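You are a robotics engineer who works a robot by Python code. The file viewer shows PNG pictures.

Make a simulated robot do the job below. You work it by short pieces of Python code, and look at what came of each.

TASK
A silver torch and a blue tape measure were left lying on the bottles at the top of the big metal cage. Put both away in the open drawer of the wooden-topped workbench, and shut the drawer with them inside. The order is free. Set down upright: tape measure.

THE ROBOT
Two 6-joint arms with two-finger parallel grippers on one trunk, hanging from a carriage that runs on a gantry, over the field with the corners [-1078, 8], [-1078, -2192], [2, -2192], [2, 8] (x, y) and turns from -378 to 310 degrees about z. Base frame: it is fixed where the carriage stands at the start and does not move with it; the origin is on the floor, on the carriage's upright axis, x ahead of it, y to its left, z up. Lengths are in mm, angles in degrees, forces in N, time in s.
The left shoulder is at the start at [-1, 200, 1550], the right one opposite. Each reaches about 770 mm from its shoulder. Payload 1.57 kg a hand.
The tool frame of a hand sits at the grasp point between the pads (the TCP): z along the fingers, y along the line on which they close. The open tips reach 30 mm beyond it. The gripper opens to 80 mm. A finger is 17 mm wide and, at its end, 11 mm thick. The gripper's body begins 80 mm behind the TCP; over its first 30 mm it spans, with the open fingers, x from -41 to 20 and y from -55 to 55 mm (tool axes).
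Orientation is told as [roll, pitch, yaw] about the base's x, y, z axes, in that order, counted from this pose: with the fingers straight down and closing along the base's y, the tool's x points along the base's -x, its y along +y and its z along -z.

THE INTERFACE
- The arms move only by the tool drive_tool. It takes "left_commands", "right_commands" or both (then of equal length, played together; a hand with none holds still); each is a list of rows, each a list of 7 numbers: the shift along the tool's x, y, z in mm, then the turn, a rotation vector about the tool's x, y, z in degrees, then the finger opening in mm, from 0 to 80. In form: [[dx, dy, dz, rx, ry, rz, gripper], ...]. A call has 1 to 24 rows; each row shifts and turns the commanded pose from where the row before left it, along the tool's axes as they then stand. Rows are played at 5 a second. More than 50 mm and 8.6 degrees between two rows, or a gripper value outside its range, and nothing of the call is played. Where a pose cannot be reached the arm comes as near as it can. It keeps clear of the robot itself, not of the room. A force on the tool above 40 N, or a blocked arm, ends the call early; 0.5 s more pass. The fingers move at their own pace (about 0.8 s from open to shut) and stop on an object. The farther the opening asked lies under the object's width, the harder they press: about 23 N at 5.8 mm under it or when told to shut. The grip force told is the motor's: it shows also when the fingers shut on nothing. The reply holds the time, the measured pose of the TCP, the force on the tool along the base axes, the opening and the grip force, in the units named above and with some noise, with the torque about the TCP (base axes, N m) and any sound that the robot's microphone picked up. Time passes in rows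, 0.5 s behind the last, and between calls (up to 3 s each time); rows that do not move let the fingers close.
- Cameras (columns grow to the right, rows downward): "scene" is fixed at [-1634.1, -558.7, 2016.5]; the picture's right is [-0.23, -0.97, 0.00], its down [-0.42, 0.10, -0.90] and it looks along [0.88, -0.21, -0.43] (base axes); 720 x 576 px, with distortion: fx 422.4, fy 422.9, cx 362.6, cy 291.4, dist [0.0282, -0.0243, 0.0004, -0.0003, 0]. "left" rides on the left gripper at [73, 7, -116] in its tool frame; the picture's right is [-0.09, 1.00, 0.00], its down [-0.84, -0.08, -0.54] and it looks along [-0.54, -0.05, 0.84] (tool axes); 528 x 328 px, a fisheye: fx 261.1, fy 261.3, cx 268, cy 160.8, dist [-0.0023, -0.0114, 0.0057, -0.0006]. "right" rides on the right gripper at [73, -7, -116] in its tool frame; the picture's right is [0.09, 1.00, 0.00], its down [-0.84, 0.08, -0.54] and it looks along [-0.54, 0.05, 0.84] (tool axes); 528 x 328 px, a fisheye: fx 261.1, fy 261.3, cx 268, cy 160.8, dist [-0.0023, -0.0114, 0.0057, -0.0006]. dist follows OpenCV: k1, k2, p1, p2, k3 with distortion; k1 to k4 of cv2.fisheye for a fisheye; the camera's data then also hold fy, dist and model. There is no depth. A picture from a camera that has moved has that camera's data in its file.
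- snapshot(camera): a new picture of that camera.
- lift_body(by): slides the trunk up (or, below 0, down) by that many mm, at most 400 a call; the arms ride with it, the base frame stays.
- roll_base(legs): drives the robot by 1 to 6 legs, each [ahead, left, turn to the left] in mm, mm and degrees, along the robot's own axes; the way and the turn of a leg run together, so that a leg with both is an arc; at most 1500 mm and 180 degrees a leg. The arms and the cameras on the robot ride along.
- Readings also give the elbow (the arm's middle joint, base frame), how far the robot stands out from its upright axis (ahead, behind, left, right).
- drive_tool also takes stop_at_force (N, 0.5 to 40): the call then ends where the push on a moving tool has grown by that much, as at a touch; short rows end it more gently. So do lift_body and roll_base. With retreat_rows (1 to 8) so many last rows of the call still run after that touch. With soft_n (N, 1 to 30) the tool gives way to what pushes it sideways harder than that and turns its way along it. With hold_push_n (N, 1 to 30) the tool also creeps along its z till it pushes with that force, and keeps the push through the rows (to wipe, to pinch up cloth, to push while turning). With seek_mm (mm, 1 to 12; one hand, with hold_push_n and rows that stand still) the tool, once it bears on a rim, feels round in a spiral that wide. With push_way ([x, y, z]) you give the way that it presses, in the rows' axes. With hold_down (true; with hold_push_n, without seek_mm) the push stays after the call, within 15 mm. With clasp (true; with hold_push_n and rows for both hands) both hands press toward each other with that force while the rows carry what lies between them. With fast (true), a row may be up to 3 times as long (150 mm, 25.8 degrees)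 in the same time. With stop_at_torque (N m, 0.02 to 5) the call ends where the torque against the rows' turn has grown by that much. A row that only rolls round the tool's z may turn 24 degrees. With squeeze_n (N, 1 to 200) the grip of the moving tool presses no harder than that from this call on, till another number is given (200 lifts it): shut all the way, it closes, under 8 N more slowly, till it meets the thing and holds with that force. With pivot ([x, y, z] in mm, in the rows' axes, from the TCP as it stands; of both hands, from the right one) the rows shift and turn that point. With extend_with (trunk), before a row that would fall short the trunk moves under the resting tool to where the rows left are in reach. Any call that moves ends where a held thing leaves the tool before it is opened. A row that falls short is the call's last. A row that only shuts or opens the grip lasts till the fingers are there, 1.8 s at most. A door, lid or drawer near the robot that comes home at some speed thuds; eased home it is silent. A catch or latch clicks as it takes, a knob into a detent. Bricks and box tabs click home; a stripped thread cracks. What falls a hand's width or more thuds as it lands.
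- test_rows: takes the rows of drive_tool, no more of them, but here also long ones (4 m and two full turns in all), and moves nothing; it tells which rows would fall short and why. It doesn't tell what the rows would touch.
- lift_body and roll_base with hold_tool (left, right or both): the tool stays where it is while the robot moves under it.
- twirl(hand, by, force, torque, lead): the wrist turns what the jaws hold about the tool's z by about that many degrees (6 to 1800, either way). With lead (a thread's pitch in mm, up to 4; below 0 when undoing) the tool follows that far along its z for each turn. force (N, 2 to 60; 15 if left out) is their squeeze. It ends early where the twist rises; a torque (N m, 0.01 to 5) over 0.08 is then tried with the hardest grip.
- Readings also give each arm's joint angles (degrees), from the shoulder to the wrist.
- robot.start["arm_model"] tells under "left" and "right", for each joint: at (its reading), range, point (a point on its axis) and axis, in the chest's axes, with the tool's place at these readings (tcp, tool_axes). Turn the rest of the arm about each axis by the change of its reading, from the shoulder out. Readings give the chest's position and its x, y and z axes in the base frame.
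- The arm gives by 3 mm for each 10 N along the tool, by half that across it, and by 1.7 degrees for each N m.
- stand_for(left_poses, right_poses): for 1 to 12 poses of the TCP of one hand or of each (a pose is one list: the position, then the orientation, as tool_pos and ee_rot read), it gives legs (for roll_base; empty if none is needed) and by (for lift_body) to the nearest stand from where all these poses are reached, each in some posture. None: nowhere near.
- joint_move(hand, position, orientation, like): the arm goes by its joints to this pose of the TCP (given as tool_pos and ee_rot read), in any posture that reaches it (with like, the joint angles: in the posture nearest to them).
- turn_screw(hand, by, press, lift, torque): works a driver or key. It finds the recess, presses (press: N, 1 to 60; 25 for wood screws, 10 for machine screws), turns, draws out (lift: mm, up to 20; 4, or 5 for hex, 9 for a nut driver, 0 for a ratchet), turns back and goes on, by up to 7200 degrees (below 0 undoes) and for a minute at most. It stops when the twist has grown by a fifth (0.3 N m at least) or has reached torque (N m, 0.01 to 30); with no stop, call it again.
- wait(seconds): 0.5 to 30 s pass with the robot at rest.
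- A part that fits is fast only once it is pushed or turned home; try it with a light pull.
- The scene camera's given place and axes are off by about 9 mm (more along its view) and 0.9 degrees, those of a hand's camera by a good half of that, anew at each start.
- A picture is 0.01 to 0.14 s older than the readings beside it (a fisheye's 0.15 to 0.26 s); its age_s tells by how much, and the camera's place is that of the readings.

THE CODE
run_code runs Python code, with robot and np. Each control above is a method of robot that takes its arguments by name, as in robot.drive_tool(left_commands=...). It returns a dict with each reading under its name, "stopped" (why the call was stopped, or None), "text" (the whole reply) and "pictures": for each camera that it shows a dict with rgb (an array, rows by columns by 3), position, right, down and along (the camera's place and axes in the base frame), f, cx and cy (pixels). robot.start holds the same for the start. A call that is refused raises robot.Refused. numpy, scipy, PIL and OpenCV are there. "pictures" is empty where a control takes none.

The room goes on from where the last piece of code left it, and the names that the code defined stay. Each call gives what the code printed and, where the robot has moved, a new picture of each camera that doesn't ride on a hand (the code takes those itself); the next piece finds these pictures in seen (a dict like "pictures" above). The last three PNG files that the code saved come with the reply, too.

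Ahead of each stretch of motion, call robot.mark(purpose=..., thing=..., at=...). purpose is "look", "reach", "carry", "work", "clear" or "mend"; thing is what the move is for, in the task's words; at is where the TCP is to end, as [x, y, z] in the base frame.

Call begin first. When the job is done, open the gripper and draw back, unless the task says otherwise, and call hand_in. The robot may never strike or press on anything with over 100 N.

Request:
begin()

```text
The code runs in /workdir/runs/start0.
t: 0.0
left_tool_pos: [320.3, 199.3, 1200.2]
left_ee_rot: [0.2, -57.7, 0.0]
left_ft_force: [0.1, -0.4, -0.1]
left_torque: [-0.01, 0.04, -0.02]
left_grip_width: 79.9
left_gripper_force: 0.0
left_joint angles: [0.0, -25.1, 0.0, 137.7, -0.1, -55.0, 0.1]
left_elbow: [-99.1, 197.7, 1262.7]
right_tool_pos: [518.3, -199.1, 1200.8]
right_ee_rot: [0.2, -57.6, -0.2]
right_ft_force: [-0.8, -0.7, 0.4]
right_torque: [-0.01, 0.0, -0.03]
right_grip_width: 79.9
right_gripper_force: 0.0
right_joint angles: [0.0, 13.0, 0.0, 99.4, 0.0, -54.9, 0.0]
right_elbow: [101.8, -200.1, 1261.7]
trunk travel left (down, up): [-549.0, 87.0]
robot x, y, heading: [-4.9, 0.3, 0.1]
stands out: [551.0, 156.0, 263.0, 263.0]
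chest position: [-1.8, -0.3, 1549.9]
chest axes: [[1.0, 0.0, 0.0], [0.0, 1.0, 0.0], [0.0, 0.0, 1.0]]
at 0 s; pictures: scene
```

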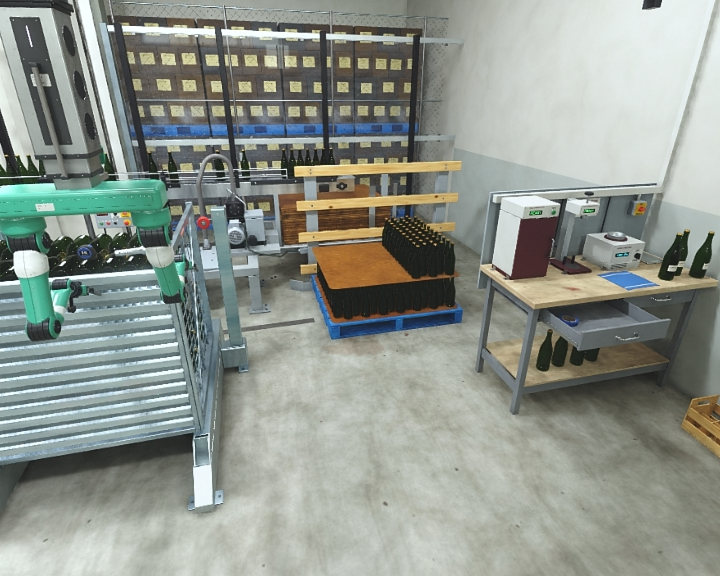

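```python
from PIL import Image
import json
print({k:v for k,v in robot.start.items() if k not in('pictures','text')})
P={}
for c in ['scene','left','right']:
    r=robot.snapshot(camera=c); P[c]=r['pictures'][c]
    print(c,{k:v for k,v in P[c].items() if k!='rgb'})
    im=Image.fromarray(P[c]['rgb']); im.resize((im.width*2,im.height*2),Image.LANCZOS).save(c+'.png')
```

```text
{'stopped': None, 't': 0.0, 'left_tool_pos': [320.3, 199.3, 1200.2], 'left_ee_rot': [0.2, -57.7, 0.0], 'left_ft_force': [0.1, -0.4, -0.1], 'left_torque': [-0.01, 0.04, -0.02], 'left_grip_width': 79.9, 'left_gripper_force': 0.0, 'left_joint angles': [0.0, -25.1, 0.0, 137.7, -0.1, -55.0, 0.1], 'left_elbow': [-99.1, 197.7, 1262.7], 'right_tool_pos': [518.3, -199.1, 1200.8], 'right_ee_rot': [0.2, -57.6, -0.2], 'right_ft_force': [-0.8, -0.7, 0.4], 'right_torque': [-0.01, 0.0, -0.03], 'right_grip_width': 79.9, 'right_gripper_force': 0.0, 'right_joint angles': [0.0, 13.0, 0.0, 99.4, 0.0, -54.9, 0.0], 'right_elbow': [101.8, -200.1, 1261.7], 'trunk travel left (down, up)': [-549.0, 87.0], 'robot x, y, heading': [-4.9, 0.3, 0.1], 'stands out': [551.0, 156.0, 263.0, 263.0], 'chest position': [-1.8, -0.3, 1549.9], 'chest axes': [[1.0, 0.0, 0.0], [0.0, 1.0, 0.0], [0.0, 0.0, 1.0]], 'arm_model': {'left': {'at': [-0.02, -25.07, 0.0, 137.65, -0.13, -55.0, 0.09], 'range': [[-107.0, 107.0], [-66.0, 124.0], [0.0, 0.0], [2.0, 147.0], [-164.0, 164.0], [-55.0, 115.0], [-172.0, 172.0]], 'point': [[0.0, 199.6, 95.2], [0.0, 199.6, 0.0], [-38.5, 199.6, -82.3], [-98.1, 199.6, -288.5], [-15.8, 199.6, -290.5], [131.8, 199.5, -229.1], [190.9, 199.6, -266.6]], 'axis': [[0.0, 0.0, 1.0], [-0.0004, -1.0, 0.0], [0.0, 0.0, 0.0], [-0.0004, -1.0, 0.0], [-0.9233, 0.0004, -0.384], [0.0005, -1.0, -0.0021], [-0.8441, -0.0015, 0.5361]], 'slides':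 [False, False, False, False, False, False, False], 'tcp': [321.8, 199.9, -349.7], 'tool_axes': [[-0.5361, -0.0001, -0.8441], [-0.0013, 1.0, 0.0007], [0.8441, 0.0015, -0.5361]]}, 'right': {'at': [0.02, 13.03, 0.0, 99.44, 0.05, -54.9, -0.01], 'range': [[-107.0, 107.0], [-66.0, 124.0], [0.0, 0.0], [2.0, 147.0], [-164.0, 164.0], [-55.0, 115.0], [-172.0, 172.0]], 'point': [[0.0, -199.6, 95.2], [0.0, -199.6, 0.0], [20.5, -199.6, -88.5], [100.9, -199.6, -287.5], [183.1, -199.6, -289.7], [330.9, -199.7, -228.6], [390.0, -199.7, -266.1]], 'axis': [[0.0, 0.0, -1.0], [-0.0004, -1.0, 0.0], [0.0, 0.0, 0.0], [-0.0004, -1.0, 0.0], [0.9241, -0.0004, 0.3822], [-0.0001, -1.0, -0.0007], [0.844, 0.0003, -0.5363]], 'slides': [False, False, False, False, False, False, False], 'tcp': [520.8, -199.6, -349.2], 'tool_axes': [[-0.5363, 0.0005, -0.844], [0.0, 1.0, 0.0006], [0.844, 0.0003, -0.5363]]}}}
scene {'position': array([-1634.1,  -558.7,  2016.5]), 'right': array([-0.2321, -0.9727,  0.    ]), 'down': array([-0.4211,  0.1005, -0.9014]), 'along': array([ 0.8768, -0.2092, -0.433 ]), 'f': 422.4, 'cx': 362.6, 'cy': 291.4, 'fy': 422.9, 'dist': array([ 0.0282, -0.0243,  0.0004, -0.0003,  0.    ]), 'model': 'radial', 'age_s': 0.052}
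left {'position': array([ 183.9,  206.2, 1201.7]), 'right': array([0.0473, 0.9959, 0.0772]), 'down': array([-0.0086, -0.0768,  0.997 ]), 'along': array([ 0.9988, -0.0478,  0.005 ]), 'f': 261.1, 'cx': 268.0, 'cy': 160.8, 'fy': 261.3, 'dist': array([-0.0023, -0.0114,  0.0057, -0.0006]), 'model': 'fisheye', 'age_s': 0.204}
right {'position': array([ 382.7, -206.8, 1200.4]), 'right': array([-0.0496,  0.9959, -0.0763]), 'down': array([-0.0076,  0.0761,  0.9971]), 'along': array([0.9987, 0.05  , 0.0039]), 'f': 261.1, 'cx': 268.0, 'cy': 160.8, 'fy': 261.3, 'dist': array([-0.0023, -0.0114,  0.0057, -0.0006]), 'model': 'fisheye', 'age_s': 0.194}
at 0 s; pictures: scene.png, left.png, right.png
```

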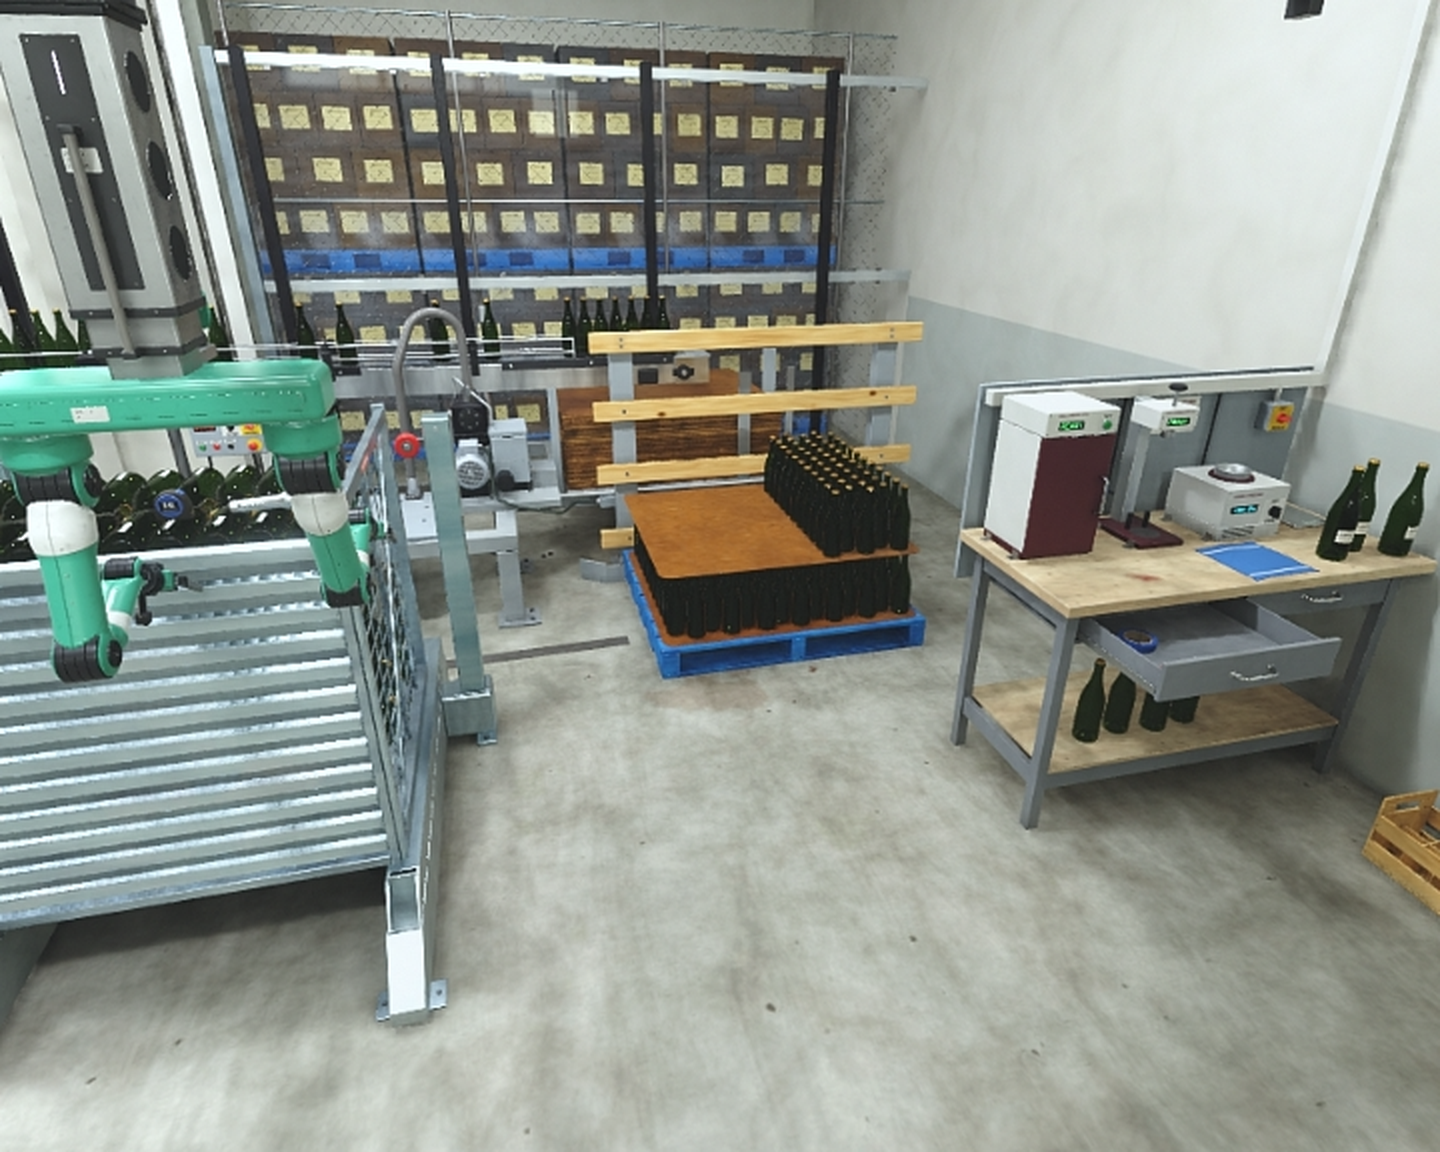

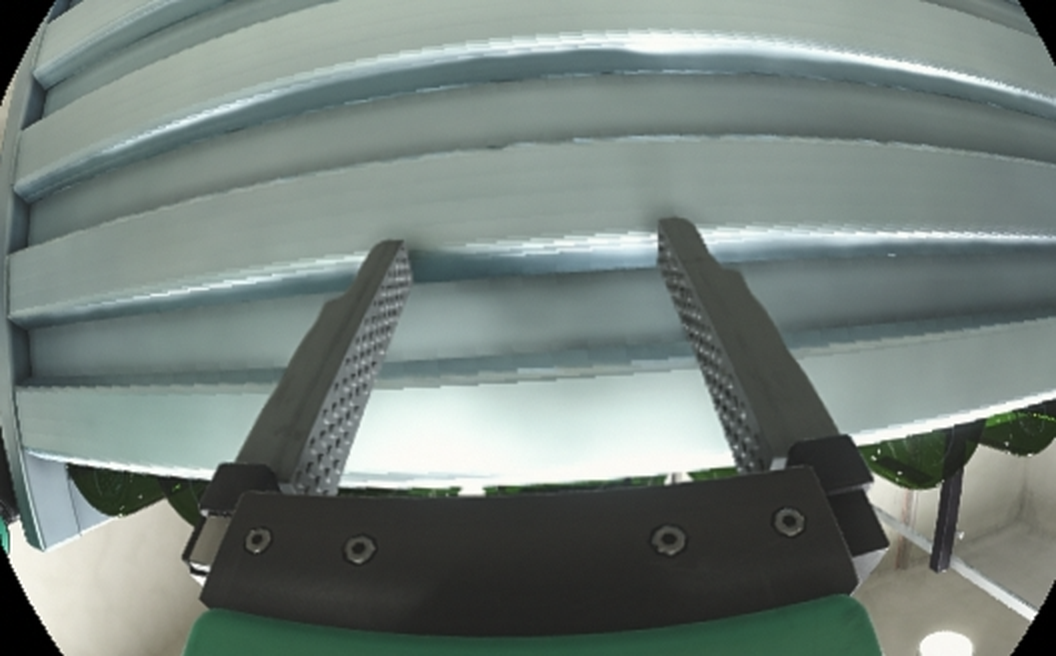

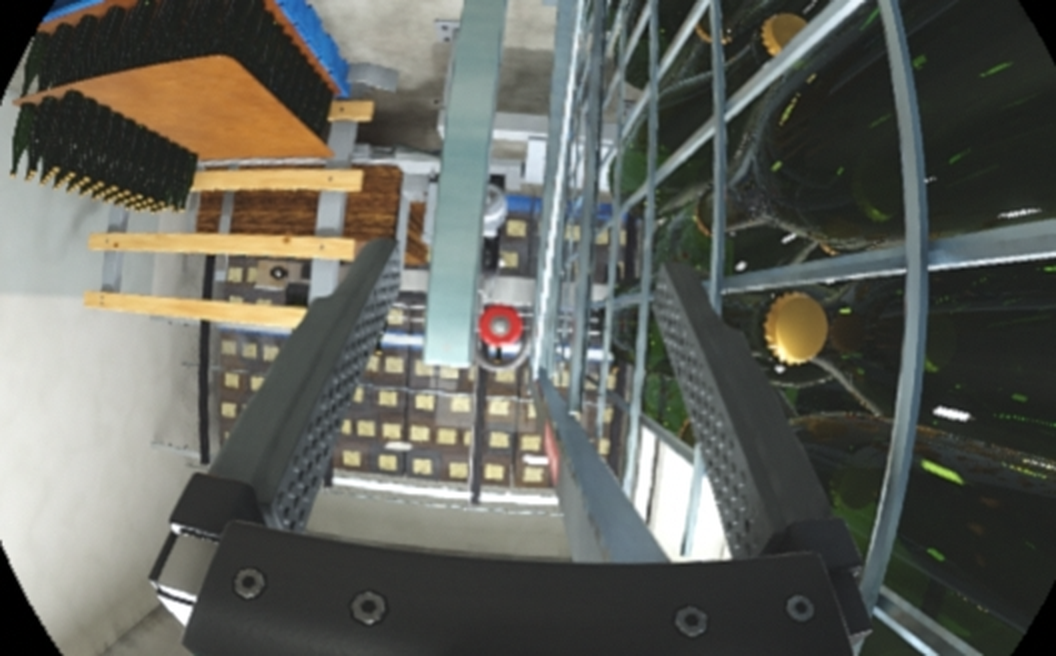

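```python
import cv2
from scipy.spatial.transform import Rotation as Rot
def crop(p,box,s,name,grid=True):
    x0,y0,x1,y1=box
    a=p['rgb'] if isinstance(p,dict) else p
    im=cv2.resize(np.ascontiguousarray(a[y0:y1,x0:x1]),None,fx=s,fy=s,interpolation=cv2.INTER_CUBIC)
    if grid:
        st=10 if s>=6 else 20
        for x in range((x0//st+1)*st,x1,st):
            X=int((x-x0+.5)*s); cv2.line(im,(X,0),(X,8),(255,255,0),1); cv2.putText(im,str(x),(X-12,20),0,0.38,(255,255,0),1)
        for y in range((y0//st+1)*st,y1,st):
            Y=int((y-y0+.5)*s); cv2.line(im,(0,Y),(8,Y),(255,255,0),1); cv2.putText(im,str(y),(10,Y+4),0,0.38,(255,255,0),1)
    Image.fromarray(im).save(name)
def avg(cam,n=6):
    ps=[robot.snapshot(camera=cam)['pictures'][cam] for _ in range(n)]
    p=dict(ps[-1]); p['rgb']=np.clip(np.mean([q['rgb'].astype(float) for q in ps],0),0,255).astype(np.uint8)
    for k in('position','right','down','along'): p[k]=np.mean([q[k] for q in ps],0)
    return p
S0=avg('scene',8)
crop(S0,(20,200,220,340),7,'a.png')
crop(S0,(470,220,720,420),6,'b.png')
```

```text
at 0 s; pictures: a.png, b.png
```

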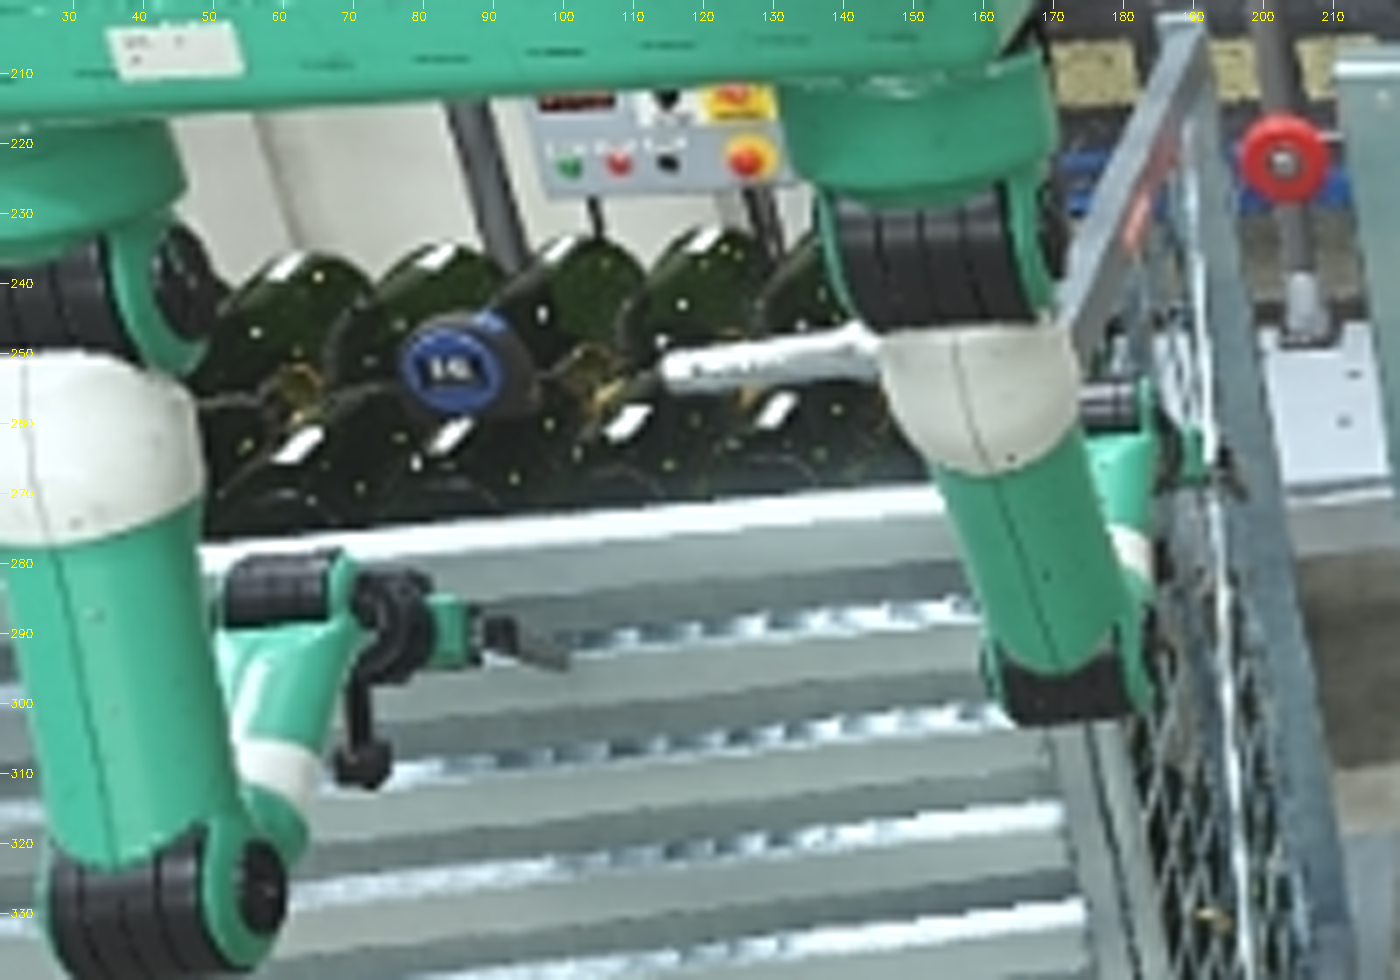

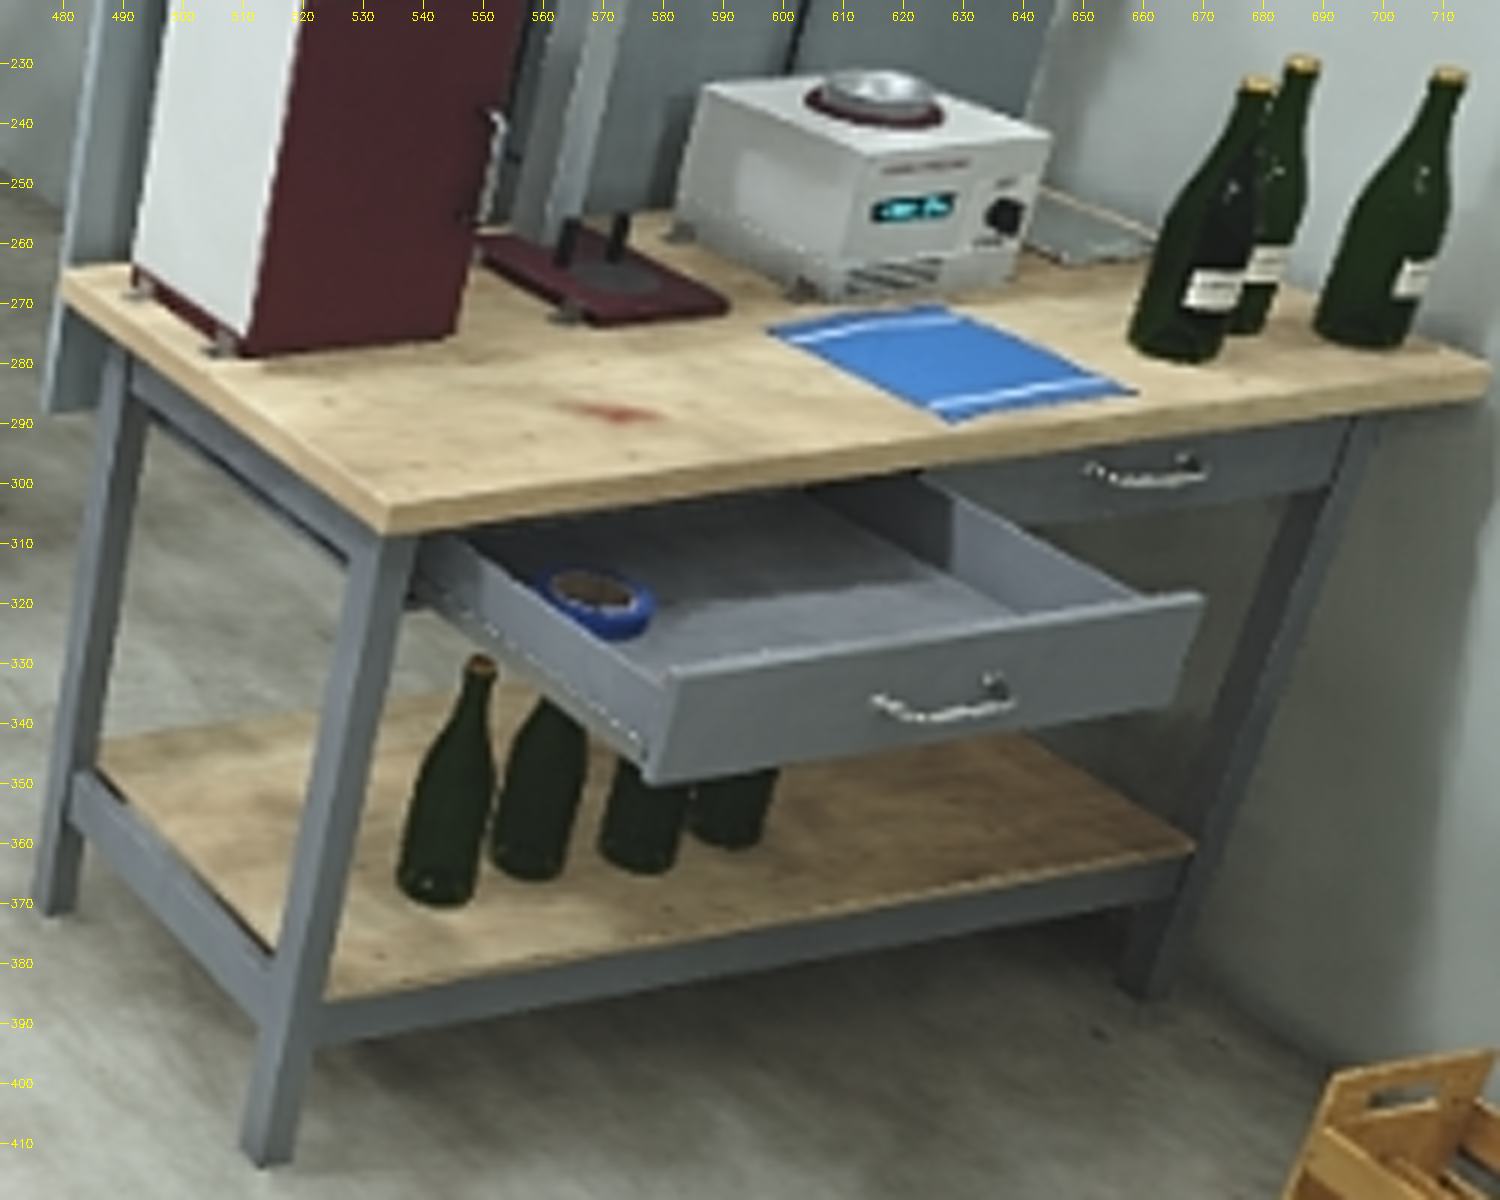

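```python
np.set_printoptions(precision=1,suppress=True,linewidth=150)
def KD(p):
    return np.array([[p['f'],0,p['cx']],[0,p['fy'],p['cy']],[0,0,1.]]),np.array(p['dist'],float)
def Rc(p): return np.stack([p['right'],p['down'],p['along']],1)
def ray(p,uv):
    K,D=KD(p); a=np.array(uv,float).reshape(1,1,2)
    n=(cv2.fisheye.undistortPoints(a,K,D) if p['model']=='fisheye' else cv2.undistortPoints(a,K,D)).ravel()
    d=Rc(p)@np.array([n[0],n[1],1]); return np.array(p['position'],float),d/np.linalg.norm(d)
def proj(p,X):
    K,D=KD(p); X=np.atleast_2d(np.array(X,float)); c=(X-p['position'])@Rc(p)
    if p['model']=='fisheye':
        r=np.hypot(c[:,0],c[:,1])+1e-9; th=np.arctan2(r,c[:,2]); td=th*(1+D[0]*th**2+D[1]*th**4+D[2]*th**6+D[3]*th**8)
        return np.stack([K[0,0]*td*c[:,0]/r+K[0,2],K[1,1]*td*c[:,1]/r+K[1,2]],1)
    return cv2.projectPoints(c.reshape(-1,1,3),np.zeros(3),np.zeros(3),K,D)[0].reshape(-1,2)
def hit(p,uv,ax,val):
    o,d=ray(p,uv); return o+d*(val-o[ax])/d[ax]
def tri(obs):
    A=np.zeros((3,3));b=np.zeros(3)
    rs=[ray(p,uv) for p,uv in obs]
    for o,d in rs:
        M=np.eye(3)-np.outer(d,d);A+=M;b+=M@o
    X=np.linalg.solve(A,b)
    return X,[round(float(np.linalg.norm(np.cross(X-o,d))),1) for o,d in rs]
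def cb(x,y): return (470+x/6-.5,220+y/6-.5)
print('feet',hit(S0,cb(262,1168),2,0),hit(S0,cb(50,915),2,0),hit(S0,cb(1142,1000),2,0))
f=hit(S0,cb(262,1168),2,0)
print('leg top',hit(S0,cb(385,535),0,f[0]),hit(S0,cb(385,535),1,f[1]))
for z in (850,880,900,920):
    print(z,[hit(S0,cb(*q),2,z) for q in [(388,505),(62,270),(1490,362)]])
for z in (780,800,820,840):
    print('drawer',z,[hit(S0,cb(*q),2,z) for q in [(678,672),(1203,596),(455,535),(925,475)]])
print('cage foot',hit(S0,(205,510),2,0))
for x in (400,450,500,550,600,650):
    print(x,'tape',hit(S0,(86,252),0,x),'torch',hit(S0,(115,252.5),0,x),hit(S0,(145,249),0,x),'edge',hit(S0,(100,273),0,x))
print(proj(S0,[robot.start['left_tool_pos'],robot.start['right_tool_pos'],robot.start['left_elbow'],robot.start['right_elbow']]))
L0=avg('left',4);R0=avg('right',4)
crop(S0,(0,180,280,520),4,'a.png')
```

```text
feet [  322.8 -2086.4     0. ] [  814.1 -2076.2     0. ] [  344.1 -3316.9     0. ]
leg top [  322.8 -2085.3   816.9] [  324.2 -2086.4   816. ]
850 [array([  324.7, -2083.5,   850. ]), array([  971.4, -2064.6,   850. ]), array([  350.3, -3485.1,   850. ])]
880 [array([  274.3, -2044.2,   880. ]), array([  904.3, -2025.8,   880. ]), array([  299.2, -3409.8,   880. ])]
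900 [array([  240.7, -2018.1,   900. ]), array([  859.7, -2000. ,   900. ]), array([  265.2, -3359.7,   900. ])]
920 [array([  207.1, -1992. ,   920. ]), array([  815. , -1974.2,   920. ]), array([  231.2, -3309.5,   920. ])]
drawer 780 [array([   77.8, -2237.9,   780. ]), array([   84.3, -2839.4,   780. ]), array([  366.4, -2202.4,   780. ]), array([  371.8, -2778.5,   780. ])]
drawer 800 [array([   50.1, -2210.8,   800. ]), array([   56.5, -2802.5,   800. ]), array([  334. , -2175.8,   800. ]), array([  339.4, -2742.6,   800. ])]
drawer 820 [array([   22.4, -2183.6,   820. ]), array([   28.7, -2765.7,   820. ]), array([  301.6, -2149.2,   820. ]), array([  306.9, -2706.7,   820. ])]
drawer 840 [array([   -5.3, -2156.5,   840. ]), array([    0.9, -2728.8,   840. ]), array([  269.3, -2122.6,   840. ]), array([  274.5, -2670.8,   840. ])]
cage foot [  48.4 -103.1    0. ]
400 tape [ 400.   229.5 1349.9] torch [ 400.   114.5 1337.6] [ 400.   -12.3 1344. ] edge [ 400.   198.5 1244.7]
450 tape [ 450.   248.9 1333.5] torch [ 450.   131.1 1321. ] [ 450.     1.2 1327.4] edge [ 450.   217.2 1225.7]
500 tape [ 500.   268.3 1317.1] torch [ 500.   147.6 1304.3] [ 500.    14.6 1310.9] edge [ 500.   235.8 1206.8]
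550 tape [ 550.   287.7 1300.7] torch [ 550.   164.2 1287.6] [ 550.    28.  1294.4] edge [ 550.   254.4 1187.8]
600 tape [ 600.   307.  1284.3] torch [ 600.   180.7 1270.9] [ 600.    41.5 1277.8] edge [ 600.   273.  1168.8]
650 tape [ 650.   326.4 1268. ] torch [ 650.   197.3 1254.2] [ 650.    54.9 1261.3] edge [ 650.   291.6 1149.8]
[[ 96.9 289. ]
 [196.2 265. ]
 [ 55.3 322.2]
 [182.8 287.9]]
at 0 s; pictures: a.png
```

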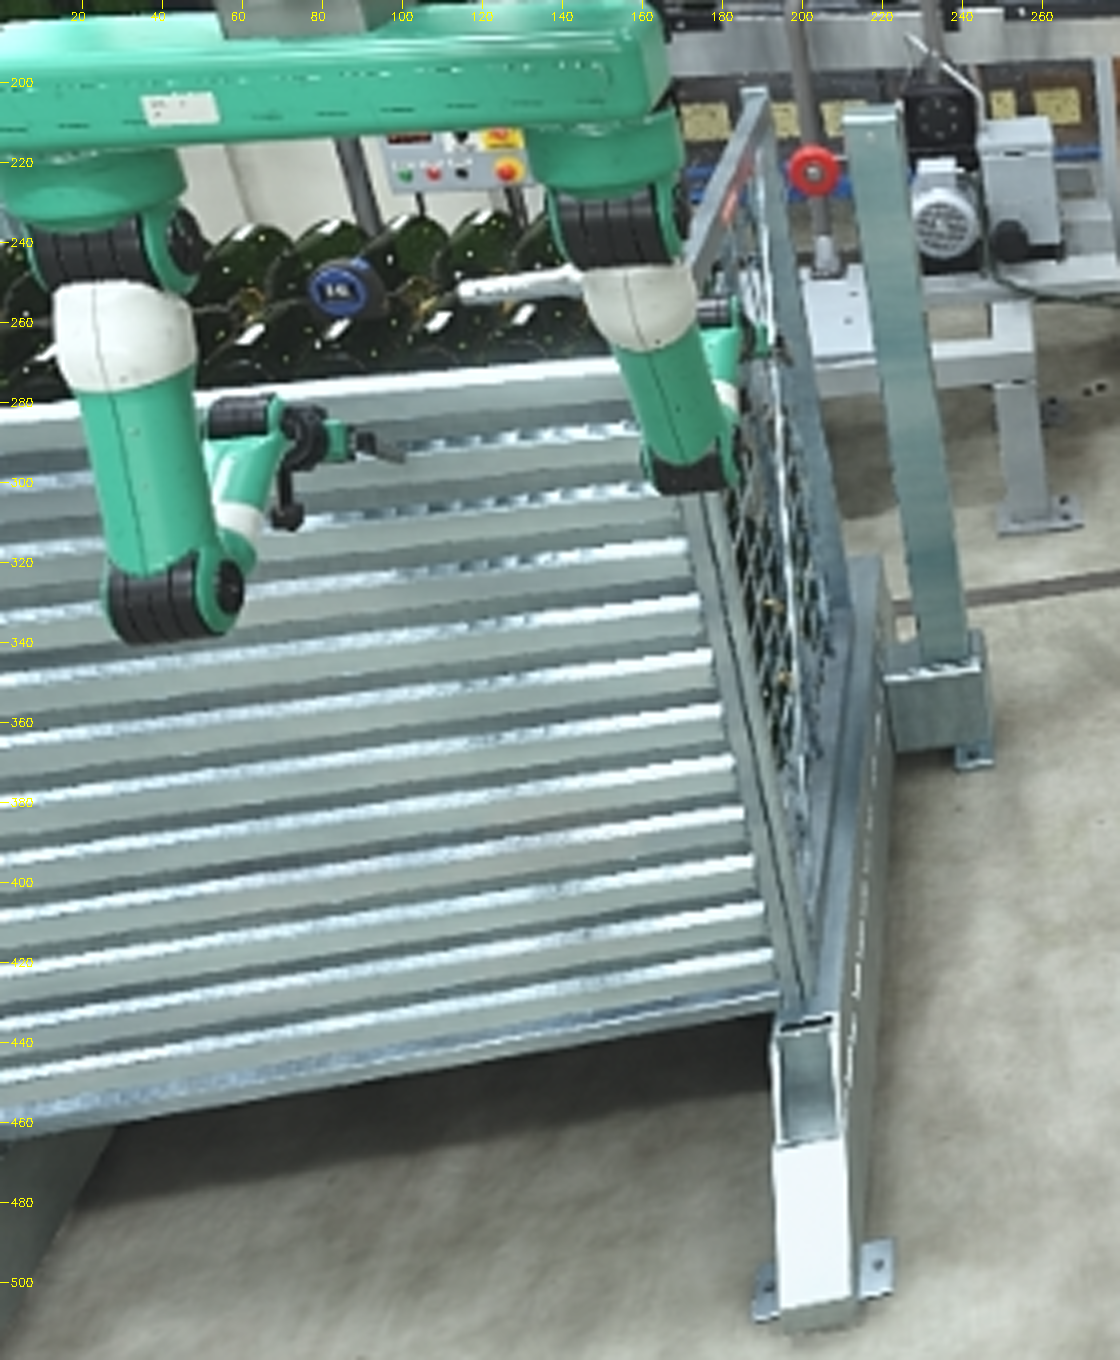

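```python
from scipy.optimize import least_squares
AM=robot.start['arm_model']
R_ref=np.diag([-1.,1,-1])
def rpy2R(r): return Rot.from_euler('xyz',r,degrees=True).as_matrix()@R_ref
def R2rpy(R): return Rot.from_matrix(R@R_ref.T).as_euler('xyz',degrees=True)
print(rpy2R(robot.start['left_ee_rot']).round(3).tolist())
def fk(h,q,cp=(0,0,0),hd=0):
    m=AM[h];R=np.eye(3);t=np.zeros(3);pts=[]
    for i in range(7):
        p=np.array(m['point'][i]);a=np.array(m['axis'][i]);pts.append(R@p+t)
        if np.linalg.norm(a)<.5: continue
        Ri=Rot.from_rotvec(a/np.linalg.norm(a)*np.radians(q[i]-m['at'][i])).as_matrix()
        t=R@(p-Ri@p)+t;R=R@Ri
    T=R@np.array(m['tcp'])+t;Rt=R@np.array(m['tool_axes']).T
    H=Rot.from_euler('z',hd,degrees=True).as_matrix();cp=np.array(cp,float)
    return H@T+cp,H@Rt,np.array([H@p+cp for p in pts])
for h in('left','right'):
    T,R,pts=fk(h,robot.start[h+'_joint angles'],robot.start['chest position'],0.1);print(T,R2rpy(R),pts,proj(S0,pts))
    print('tips',proj(S0,[T+R@[0,s*45,30] for s in(1,-1)]),'cam',proj(S0,[T+R@[73,7 if h=='left' else -7,-116]]))
crop(S0,(20,270,120,345),12,'a.png')
crop(S0,(150,235,220,310),12,'b.png')
crop(R0,(0,0,528,328),3,'c.png')
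```

```text
[[-0.534, -0.003, 0.845], [0.0, 1.0, 0.003], [-0.845, 0.002, -0.534]]
[ 319.5  200.2 1200.4] [  0.  -57.6   0.2] [[  -2.1  199.3 1645.1]
 [  -2.1  199.3 1549.9]
 [ -40.7  199.2 1467.6]
 [-100.4  199.1 1261.5]
 [ -18.1  199.3 1259.5]
 [ 129.5  199.5 1320.9]
 [ 188.6  199.7 1283.5]] [[ 30.8 209.3]
 [ 40.  236.4]
 [ 43.  262.6]
 [ 54.8 322.8]
 [ 63.8 312.5]
 [ 73.4 281.5]
 [ 81.2 284.1]]
tips [[ 88.3 290.9]
 [110.3 288.9]] cam [[ 84.5 302.7]]
[ 519.1 -199.  1200.1] [ -0.  -57.5   0.1] [[  -1.5 -199.9 1645.1]
 [  -1.5 -199.9 1549.9]
 [  19.  -199.9 1461.4]
 [  99.3 -199.7 1262.3]
 [ 181.5 -199.5 1260. ]
 [ 329.4 -199.3 1321. ]
 [ 388.4 -199.2 1283.4]] [[158.7 202.7]
 [164.2 228.5]
 [169.9 249.4]
 [182.5 288.1]
 [185.3 280.7]
 [187.1 255.7]
 [190.2 258.8]]
tips [[188.  266.9]
 [206.5 265.4]] cam [[194.6 275.2]]
at 0 s; pictures: a.png, b.png, c.png
```

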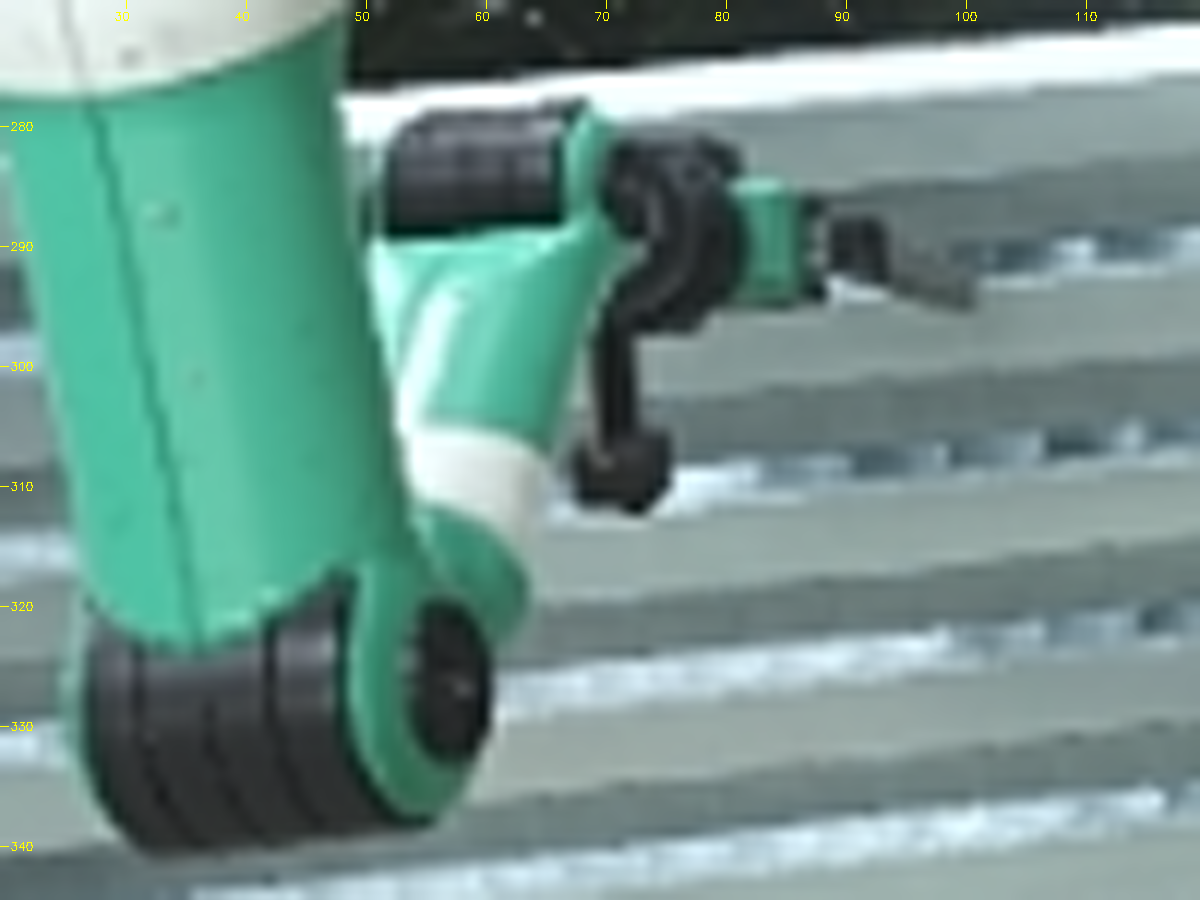

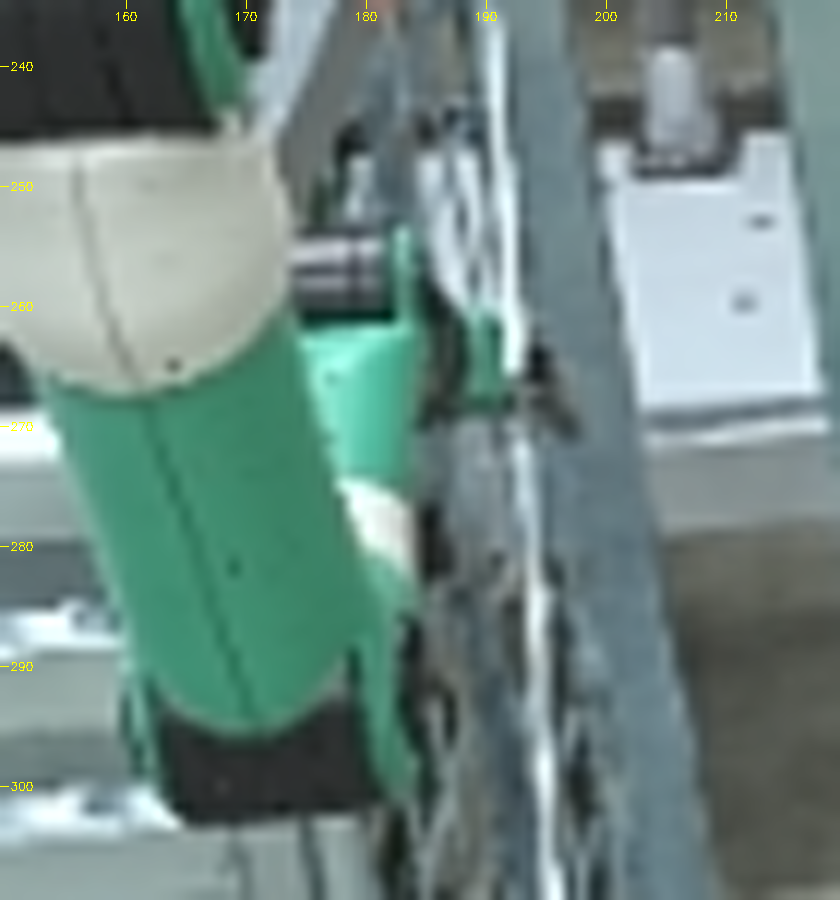

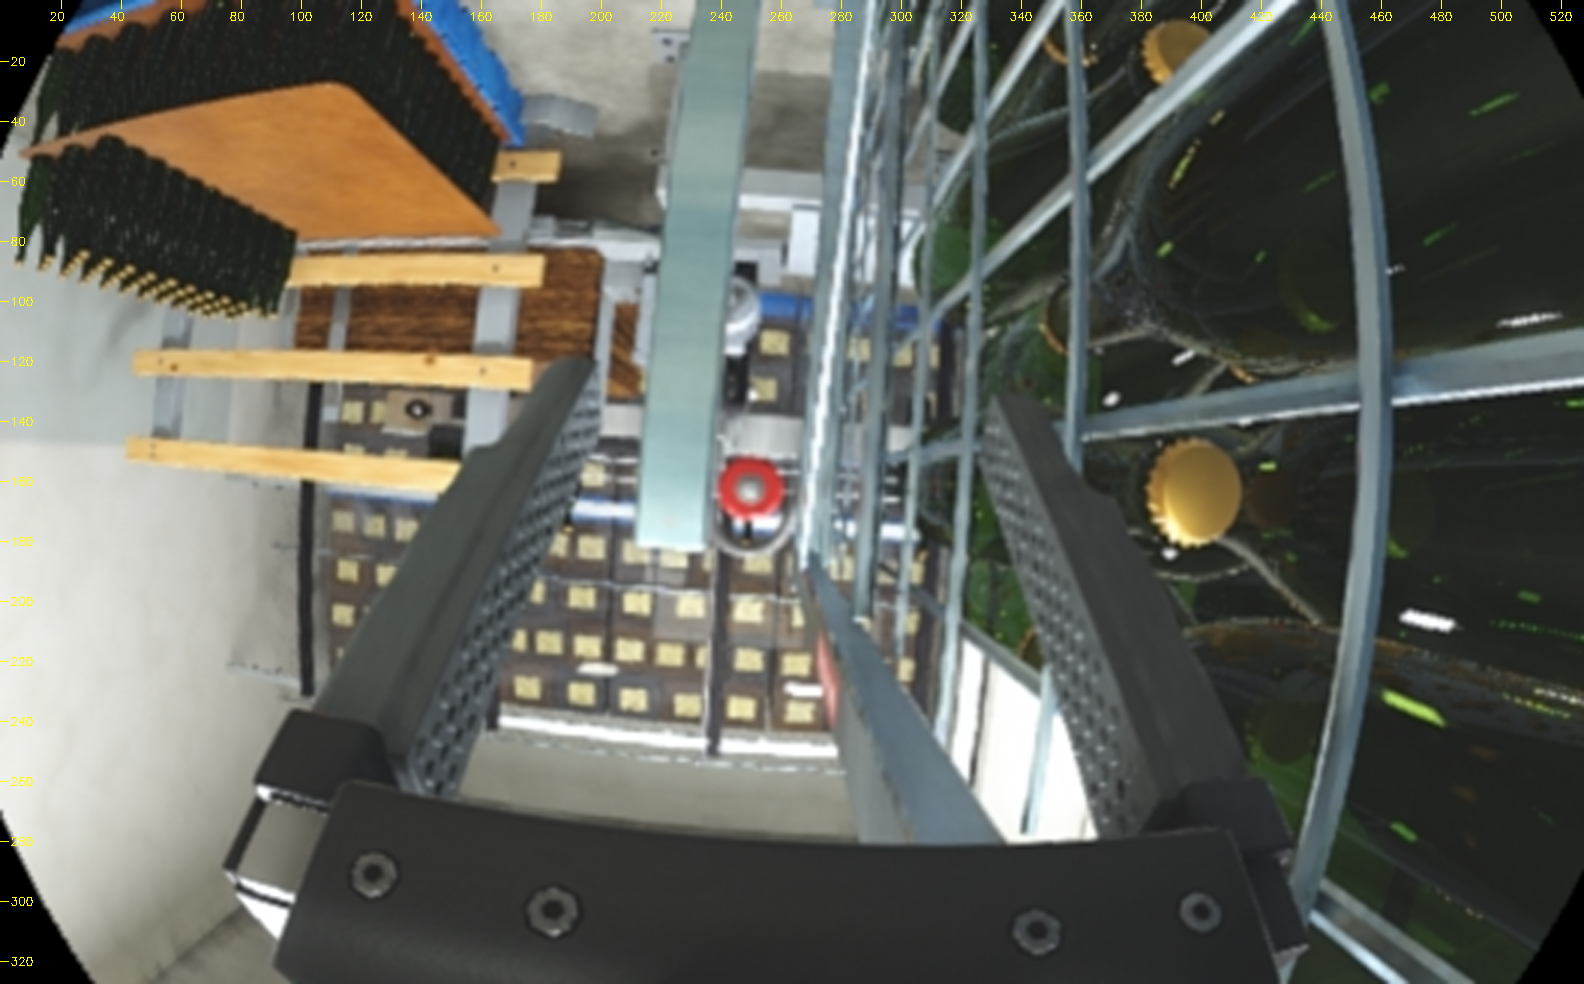

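```python
def corr(p,x):
    q=dict(p);M=Rot.from_rotvec(np.radians(x[:3])).as_matrix()
    for k in('right','down','along'): q[k]=M@p[k]
    q['position']=p['position']+np.array(x[3:6]);return q
st=robot.start
def pose(r,h): return np.array(r[h+'_tool_pos'],float),rpy2R(r[h+'_ee_rot'])
TL,RL=pose(st,'left');TR,RR=pose(st,'right')
spts=[(TL+RL@[0,-45,30],(100.3,294)),(TL+RL@[79,7,-126],(71.5,308.5)),(st['left_elbow'],(42.5,328)),(TR+RR@[0,-45,30],(197.3,270.2)),(st['right_elbow'],(172.3,293))]
slines=[(1,cb(388,505),cb(1490,362)),(0,cb(388,505),cb(62,270)),(2,cb(385,540),cb(262,1160)),(1,(589/2,335/2),(922/2,322/2)),(1,(663/2,678/2),(924/2,644/2)),(2,(236/2,47/2),(288/2,355/2)),(2,(833/2,72/2),(822/2,320/2)),(1,(0,463.5),(192,431.5)),(1,(243/2,47/2),(828/2,72/2))]
def sres(x):
    q=corr(S0,x);r=[]
    for X,uv in spts: r+=list((proj(q,X)[0]-uv)/0.8)
    for ax,a,b in slines:
        d1=ray(q,a)[1];d2=ray(q,b)[1];n=np.cross(d1,d2);r.append(n[ax]*422/1.0)
    return np.r_[r,x[:3]/1.0,x[3:]/8]
sol=least_squares(sres,np.zeros(6));SX=sol.x;print(SX.round(2).tolist(),sres(SX))
S=corr(S0,SX)
print('feet',hit(S,cb(262,1168),2,0),hit(S,cb(50,915),2,0),hit(S,cb(1142,1000),2,0))
f=hit(S,cb(262,1168),2,0)
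print('leg top',hit(S,cb(385,535),0,f[0]),hit(S,cb(385,535),1,f[1]))
for z in (850,880,900):
    print(z,[hit(S,cb(*q),2,z) for q in [(388,505),(62,270),(1490,362)]])
for z in (800,820,840):
    print('drawer',z,[hit(S,cb(*q),2,z) for q in [(678,672),(1203,596),(455,535),(925,475)]])
for x in (350,400,450,500,550):
    print(x,'tape',hit(S,(86,252),0,x),'torch',hit(S,(115,252.5),0,x),hit(S,(145,249),0,x),'edge',hit(S,(100,273),0,x),hit(L0,(264,243.5),0,x))
print('valve',tri([(S,(203,222)),(R0,(249.7,162.5))]))
print('plank',tri([(S,(461,161)),(R0,(42,152.5))]))
print('cage far corner',tri([(S,(191,201.5)),(R0,(265.5,189))]))
for y in (-100,-120,-140,-160): print(y,[hit(S,q,1,y) for q in [(191,201.5),(172,247),(200,430),(176,303)]])
```

```text
[-0.57, -0.59, -0.99, -2.12, -1.0, -1.32] [-1.1 -0.1  0.5  0.8 -0.1 -0.4 -0.1 -0.   0.8 -0.2 -1.2 -0.1  0.1 -1.  -0.5  3.9 -1.  -0.2  0.2 -0.6 -0.6 -1.  -0.3 -0.1 -0.2]
feet [  347.9 -2168.5     0. ] [  854.1 -2170.8     0. ] [  360.3 -3438.2     0. ]
leg top [  347.9 -2165.9   825.8] [  351.2 -2168.5   823.9]
850 [array([  366.2, -2177. ,   850. ]), array([ 1048. , -2178.4,   850. ]), array([  392.6, -3659.6,   850. ])]
880 [array([  314.6, -2135.4,   880. ]), array([  978.9, -2136.8,   880. ]), array([  340.4, -3579.8,   880. ])]
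900 [array([  280.2, -2107.6,   900. ]), array([  932.8, -2109. ,   900. ]), array([  305.5, -3526.6,   900. ])]
drawer 800 [array([   77.1, -2299.3,   800. ]), array([   81.7, -2919.1,   800. ]), array([  373.9, -2272.2,   800. ]), array([  378.9, -2866.9,   800. ])]
drawer 820 [array([   48.9, -2270.7,   820. ]), array([   53.5, -2880.2,   820. ]), array([  340.8, -2244. ,   820. ]), array([  345.7, -2828.9,   820. ])]
drawer 840 [array([   20.7, -2242. ,   840. ]), array([   25.2, -2841.4,   840. ]), array([  307.7, -2215.8,   840. ]), array([  312.5, -2790.9,   840. ])]
350 tape [ 350.   161.8 1383.6] torch [ 350.    51.1 1372.3] [ 350.   -71.  1378.9] edge [ 350.   130.7 1282.4] [ 350.   191.4 1256.8]
400 tape [ 400.   180.  1367.7] torch [ 400.    66.5 1356.1] [ 400.   -58.7 1362.9] edge [ 400.   148.1 1263.9] [ 400.   186.9 1273.5]
450 tape [ 450.   198.2 1351.8] torch [ 450.    81.8 1339.9] [ 450.   -46.4 1346.8] edge [ 450.   165.4 1245.5] [ 450.   182.5 1290.1]
500 tape [ 500.   216.3 1335.9] torch [ 500.    97.2 1323.7] [ 500.   -34.1 1330.8] edge [ 500.   182.8 1227. ] [ 500.   178.  1306.7]
550 tape [ 550.   234.5 1320. ] torch [ 550.   112.6 1307.5] [ 550.   -21.8 1314.8] edge [ 550.   200.2 1208.6] [ 550.   173.5 1323.3]
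valve (array([1350.5, -220.6, 1218. ]), [5.5, 5.5])
plank (array([ 2869.8, -2871. ,  1330.5]), [11.4, 11.4])
cage far corner (array([1500.8, -146.9, 1328. ]), [5.5, 5.5])
-100 [array([1812.7, -100. , 1261.1]), array([ 787.2, -100. , 1239.7]), array([ 580.7, -100. ,  113.4]), array([ 609.1, -100. ,  980.5])]
-120 [array([1662.7, -120. , 1293.9]), array([ 681.7, -120. , 1273.5]), array([ 484.2, -120. ,  196.2]), array([ 511.4, -120. , 1025.5])]
-140 [array([1512.6, -140. , 1326.7]), array([ 576.3, -140. , 1307.2]), array([ 387.8, -140. ,  278.9]), array([ 413.7, -140. , 1070.5])]
-160 [array([1362.6, -160. , 1359.5]), array([ 470.9, -160. , 1340.9]), array([ 291.3, -160. ,  361.6]), array([ 316. , -160. , 1115.5])]
at 0 s; pictures: none, as the robot has not moved
```

```python
IDX=[0,1,3,4,5,6]
def ik(h,T,R,q0,cp,hd=0):
    rg=np.array(AM[h]['range'])[IDX]
    def f(x):
        q=np.zeros(7);q[IDX]=x;t,r,_=fk(h,q,cp,hd)
        return np.r_[t-T,300*Rot.from_matrix(r@R.T).as_rotvec()]
    x0=np.clip(np.array(q0,float)[IDX],rg[:,0]+.1,rg[:,1]-.1)
    s=least_squares(f,x0,bounds=(rg[:,0],rg[:,1]));q=np.zeros(7);q[IDX]=s.x
    return q,float(np.linalg.norm(s.fun))
def Rg(camaz,lean,tilt=0):
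    # tool down, camera side towards azimuth camaz, tool body leaning to the camera side by lean; tilt about the camera-side axis
    c=np.array([np.cos(np.radians(camaz)),np.sin(np.radians(camaz)),0]);a=np.radians(lean)
    z=-c*np.sin(a)-np.array([0,0,np.cos(a)]);x=c*np.cos(a)-np.array([0,0,np.sin(a)])
    return Rot.from_rotvec(c*np.radians(tilt)).as_matrix()@np.stack([x,np.cross(z,x),z],1)
cp=np.array([-1.8,-.3,1635])
for lean in (18,25,30):
  for z in (1345,1440):
    print(lean,z,'L',[ik('left',np.array([490,210,z]),Rg(90,lean),[0,45,0,60,s*155,100,t*90],cp) for s,t in((-1,-1),)],
      'R',[ik('right',np.array([505,20,z-10]),Rg(-90,lean),[0,45,0,60,s*155,100,t*90],cp) for s,t in((-1,1),)])
for uv in [(286,280),(295,280),(335,280),(268,189)]:
    print(uv,[hit(R0,uv,2,z) for z in (1310,1325,1345)])
for uv in [(15,270),(25,272),(50,260),(10,200),(12,100)]:
    print(uv,[hit(L0,uv,0,x) for x in (350,365,385)])
```

```text
18 1345 L [(array([   3.8,   34.6,    0. ,  118.4, -120.9,  115. , -172. ]), 404.6278651288969)] R [(array([ -16.5,   66.7,    0. ,   32.2, -162.7,   93.4,  108.4]), 6.737182559459735e-13)]
18 1440 L [(array([  20.8,   44.9,    0. ,  128.5,  -91.3,  115. , -172. ]), 372.3655913998876)] R [(array([ -16.5,   73.5,    0. ,   40. , -161.9,  107.4,  112.9]), 5.053206347739402e-13)]
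25 1345 L [(array([   9.1,   35. ,    0. ,  122.5, -112.3,  115. , -172. ]), 386.25492753865075)] R [(array([ -13.8,   62.9,    0. ,   38. , -155.7,   94.2,  107.1]), 6.054008885252606e-13)]
25 1440 L [(array([  21.1,   44.9,    0. ,  128.1,  -90.8,  115. , -172. ]), 348.4405949651)] R [(array([ -13.8,   69.8,    0. ,   45.9, -154.5,  107.6,  113.4]), 6.768444218645234e-13)]
30 1345 L [(array([  11.9,   35.4,    0. ,  124.5, -107.7,  115. , -172. ]), 373.58672183986585)] R [(array([ -12. ,   61. ,    0. ,   40.1, -150.6,   93.7,  105.8]), 1.4845644133581542e-13)]
30 1440 L [(array([  21.3,   44.9,    0. ,  127.7,  -90.5,  115. , -172. ]), 332.6812408892466)] R [(array([ -12. ,   67.6,    0. ,   48.8, -149.2,  107. ,  113.6]), 4.933905790183121e-13)]
(286, 280) [array([ 604.9, -170.6, 1310. ]), array([ 635.3, -165.6, 1325. ]), array([ 675.9, -159. , 1345. ])]
(295, 280) [array([ 605.3, -162.1, 1310. ]), array([ 635.8, -155.9, 1325. ]), array([ 676.4, -147.8, 1345. ])]
(335, 280) [array([ 604.5, -123. , 1310. ]), array([ 634.9, -111.5, 1325. ]), array([ 675.3,  -96.2, 1345. ])]
(268, 189) [array([1359.8, -149.8, 1310. ]), array([1493.5, -142. , 1325. ]), array([1671.8, -131.6, 1345. ])]
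(15, 270) [array([ 350. , -113.1, 1309.1]), array([ 365. , -142. , 1318.8]), array([ 385. , -180.4, 1331.8])]
(25, 272) [array([ 350. ,  -86. , 1306.8]), array([ 365. , -112.4, 1316.2]), array([ 385. , -147.6, 1328.9])]
(50, 260) [array([ 350. ,  -22.4, 1282.9]), array([ 365. ,  -43. , 1290.2]), array([ 385. ,  -70.5, 1300. ])]
(10, 200) [array([ 350. ,  -86.9, 1223.5]), array([ 365. , -113.4, 1225.5]), array([ 385. , -148.6, 1228.1])]
(12, 100) [array([ 350. ,  -77.7, 1114.2]), array([ 365. , -103.3, 1106.3]), array([ 385. , -137.5, 1095.8])]
at 0 s; pictures: none, as the robot has not moved
```

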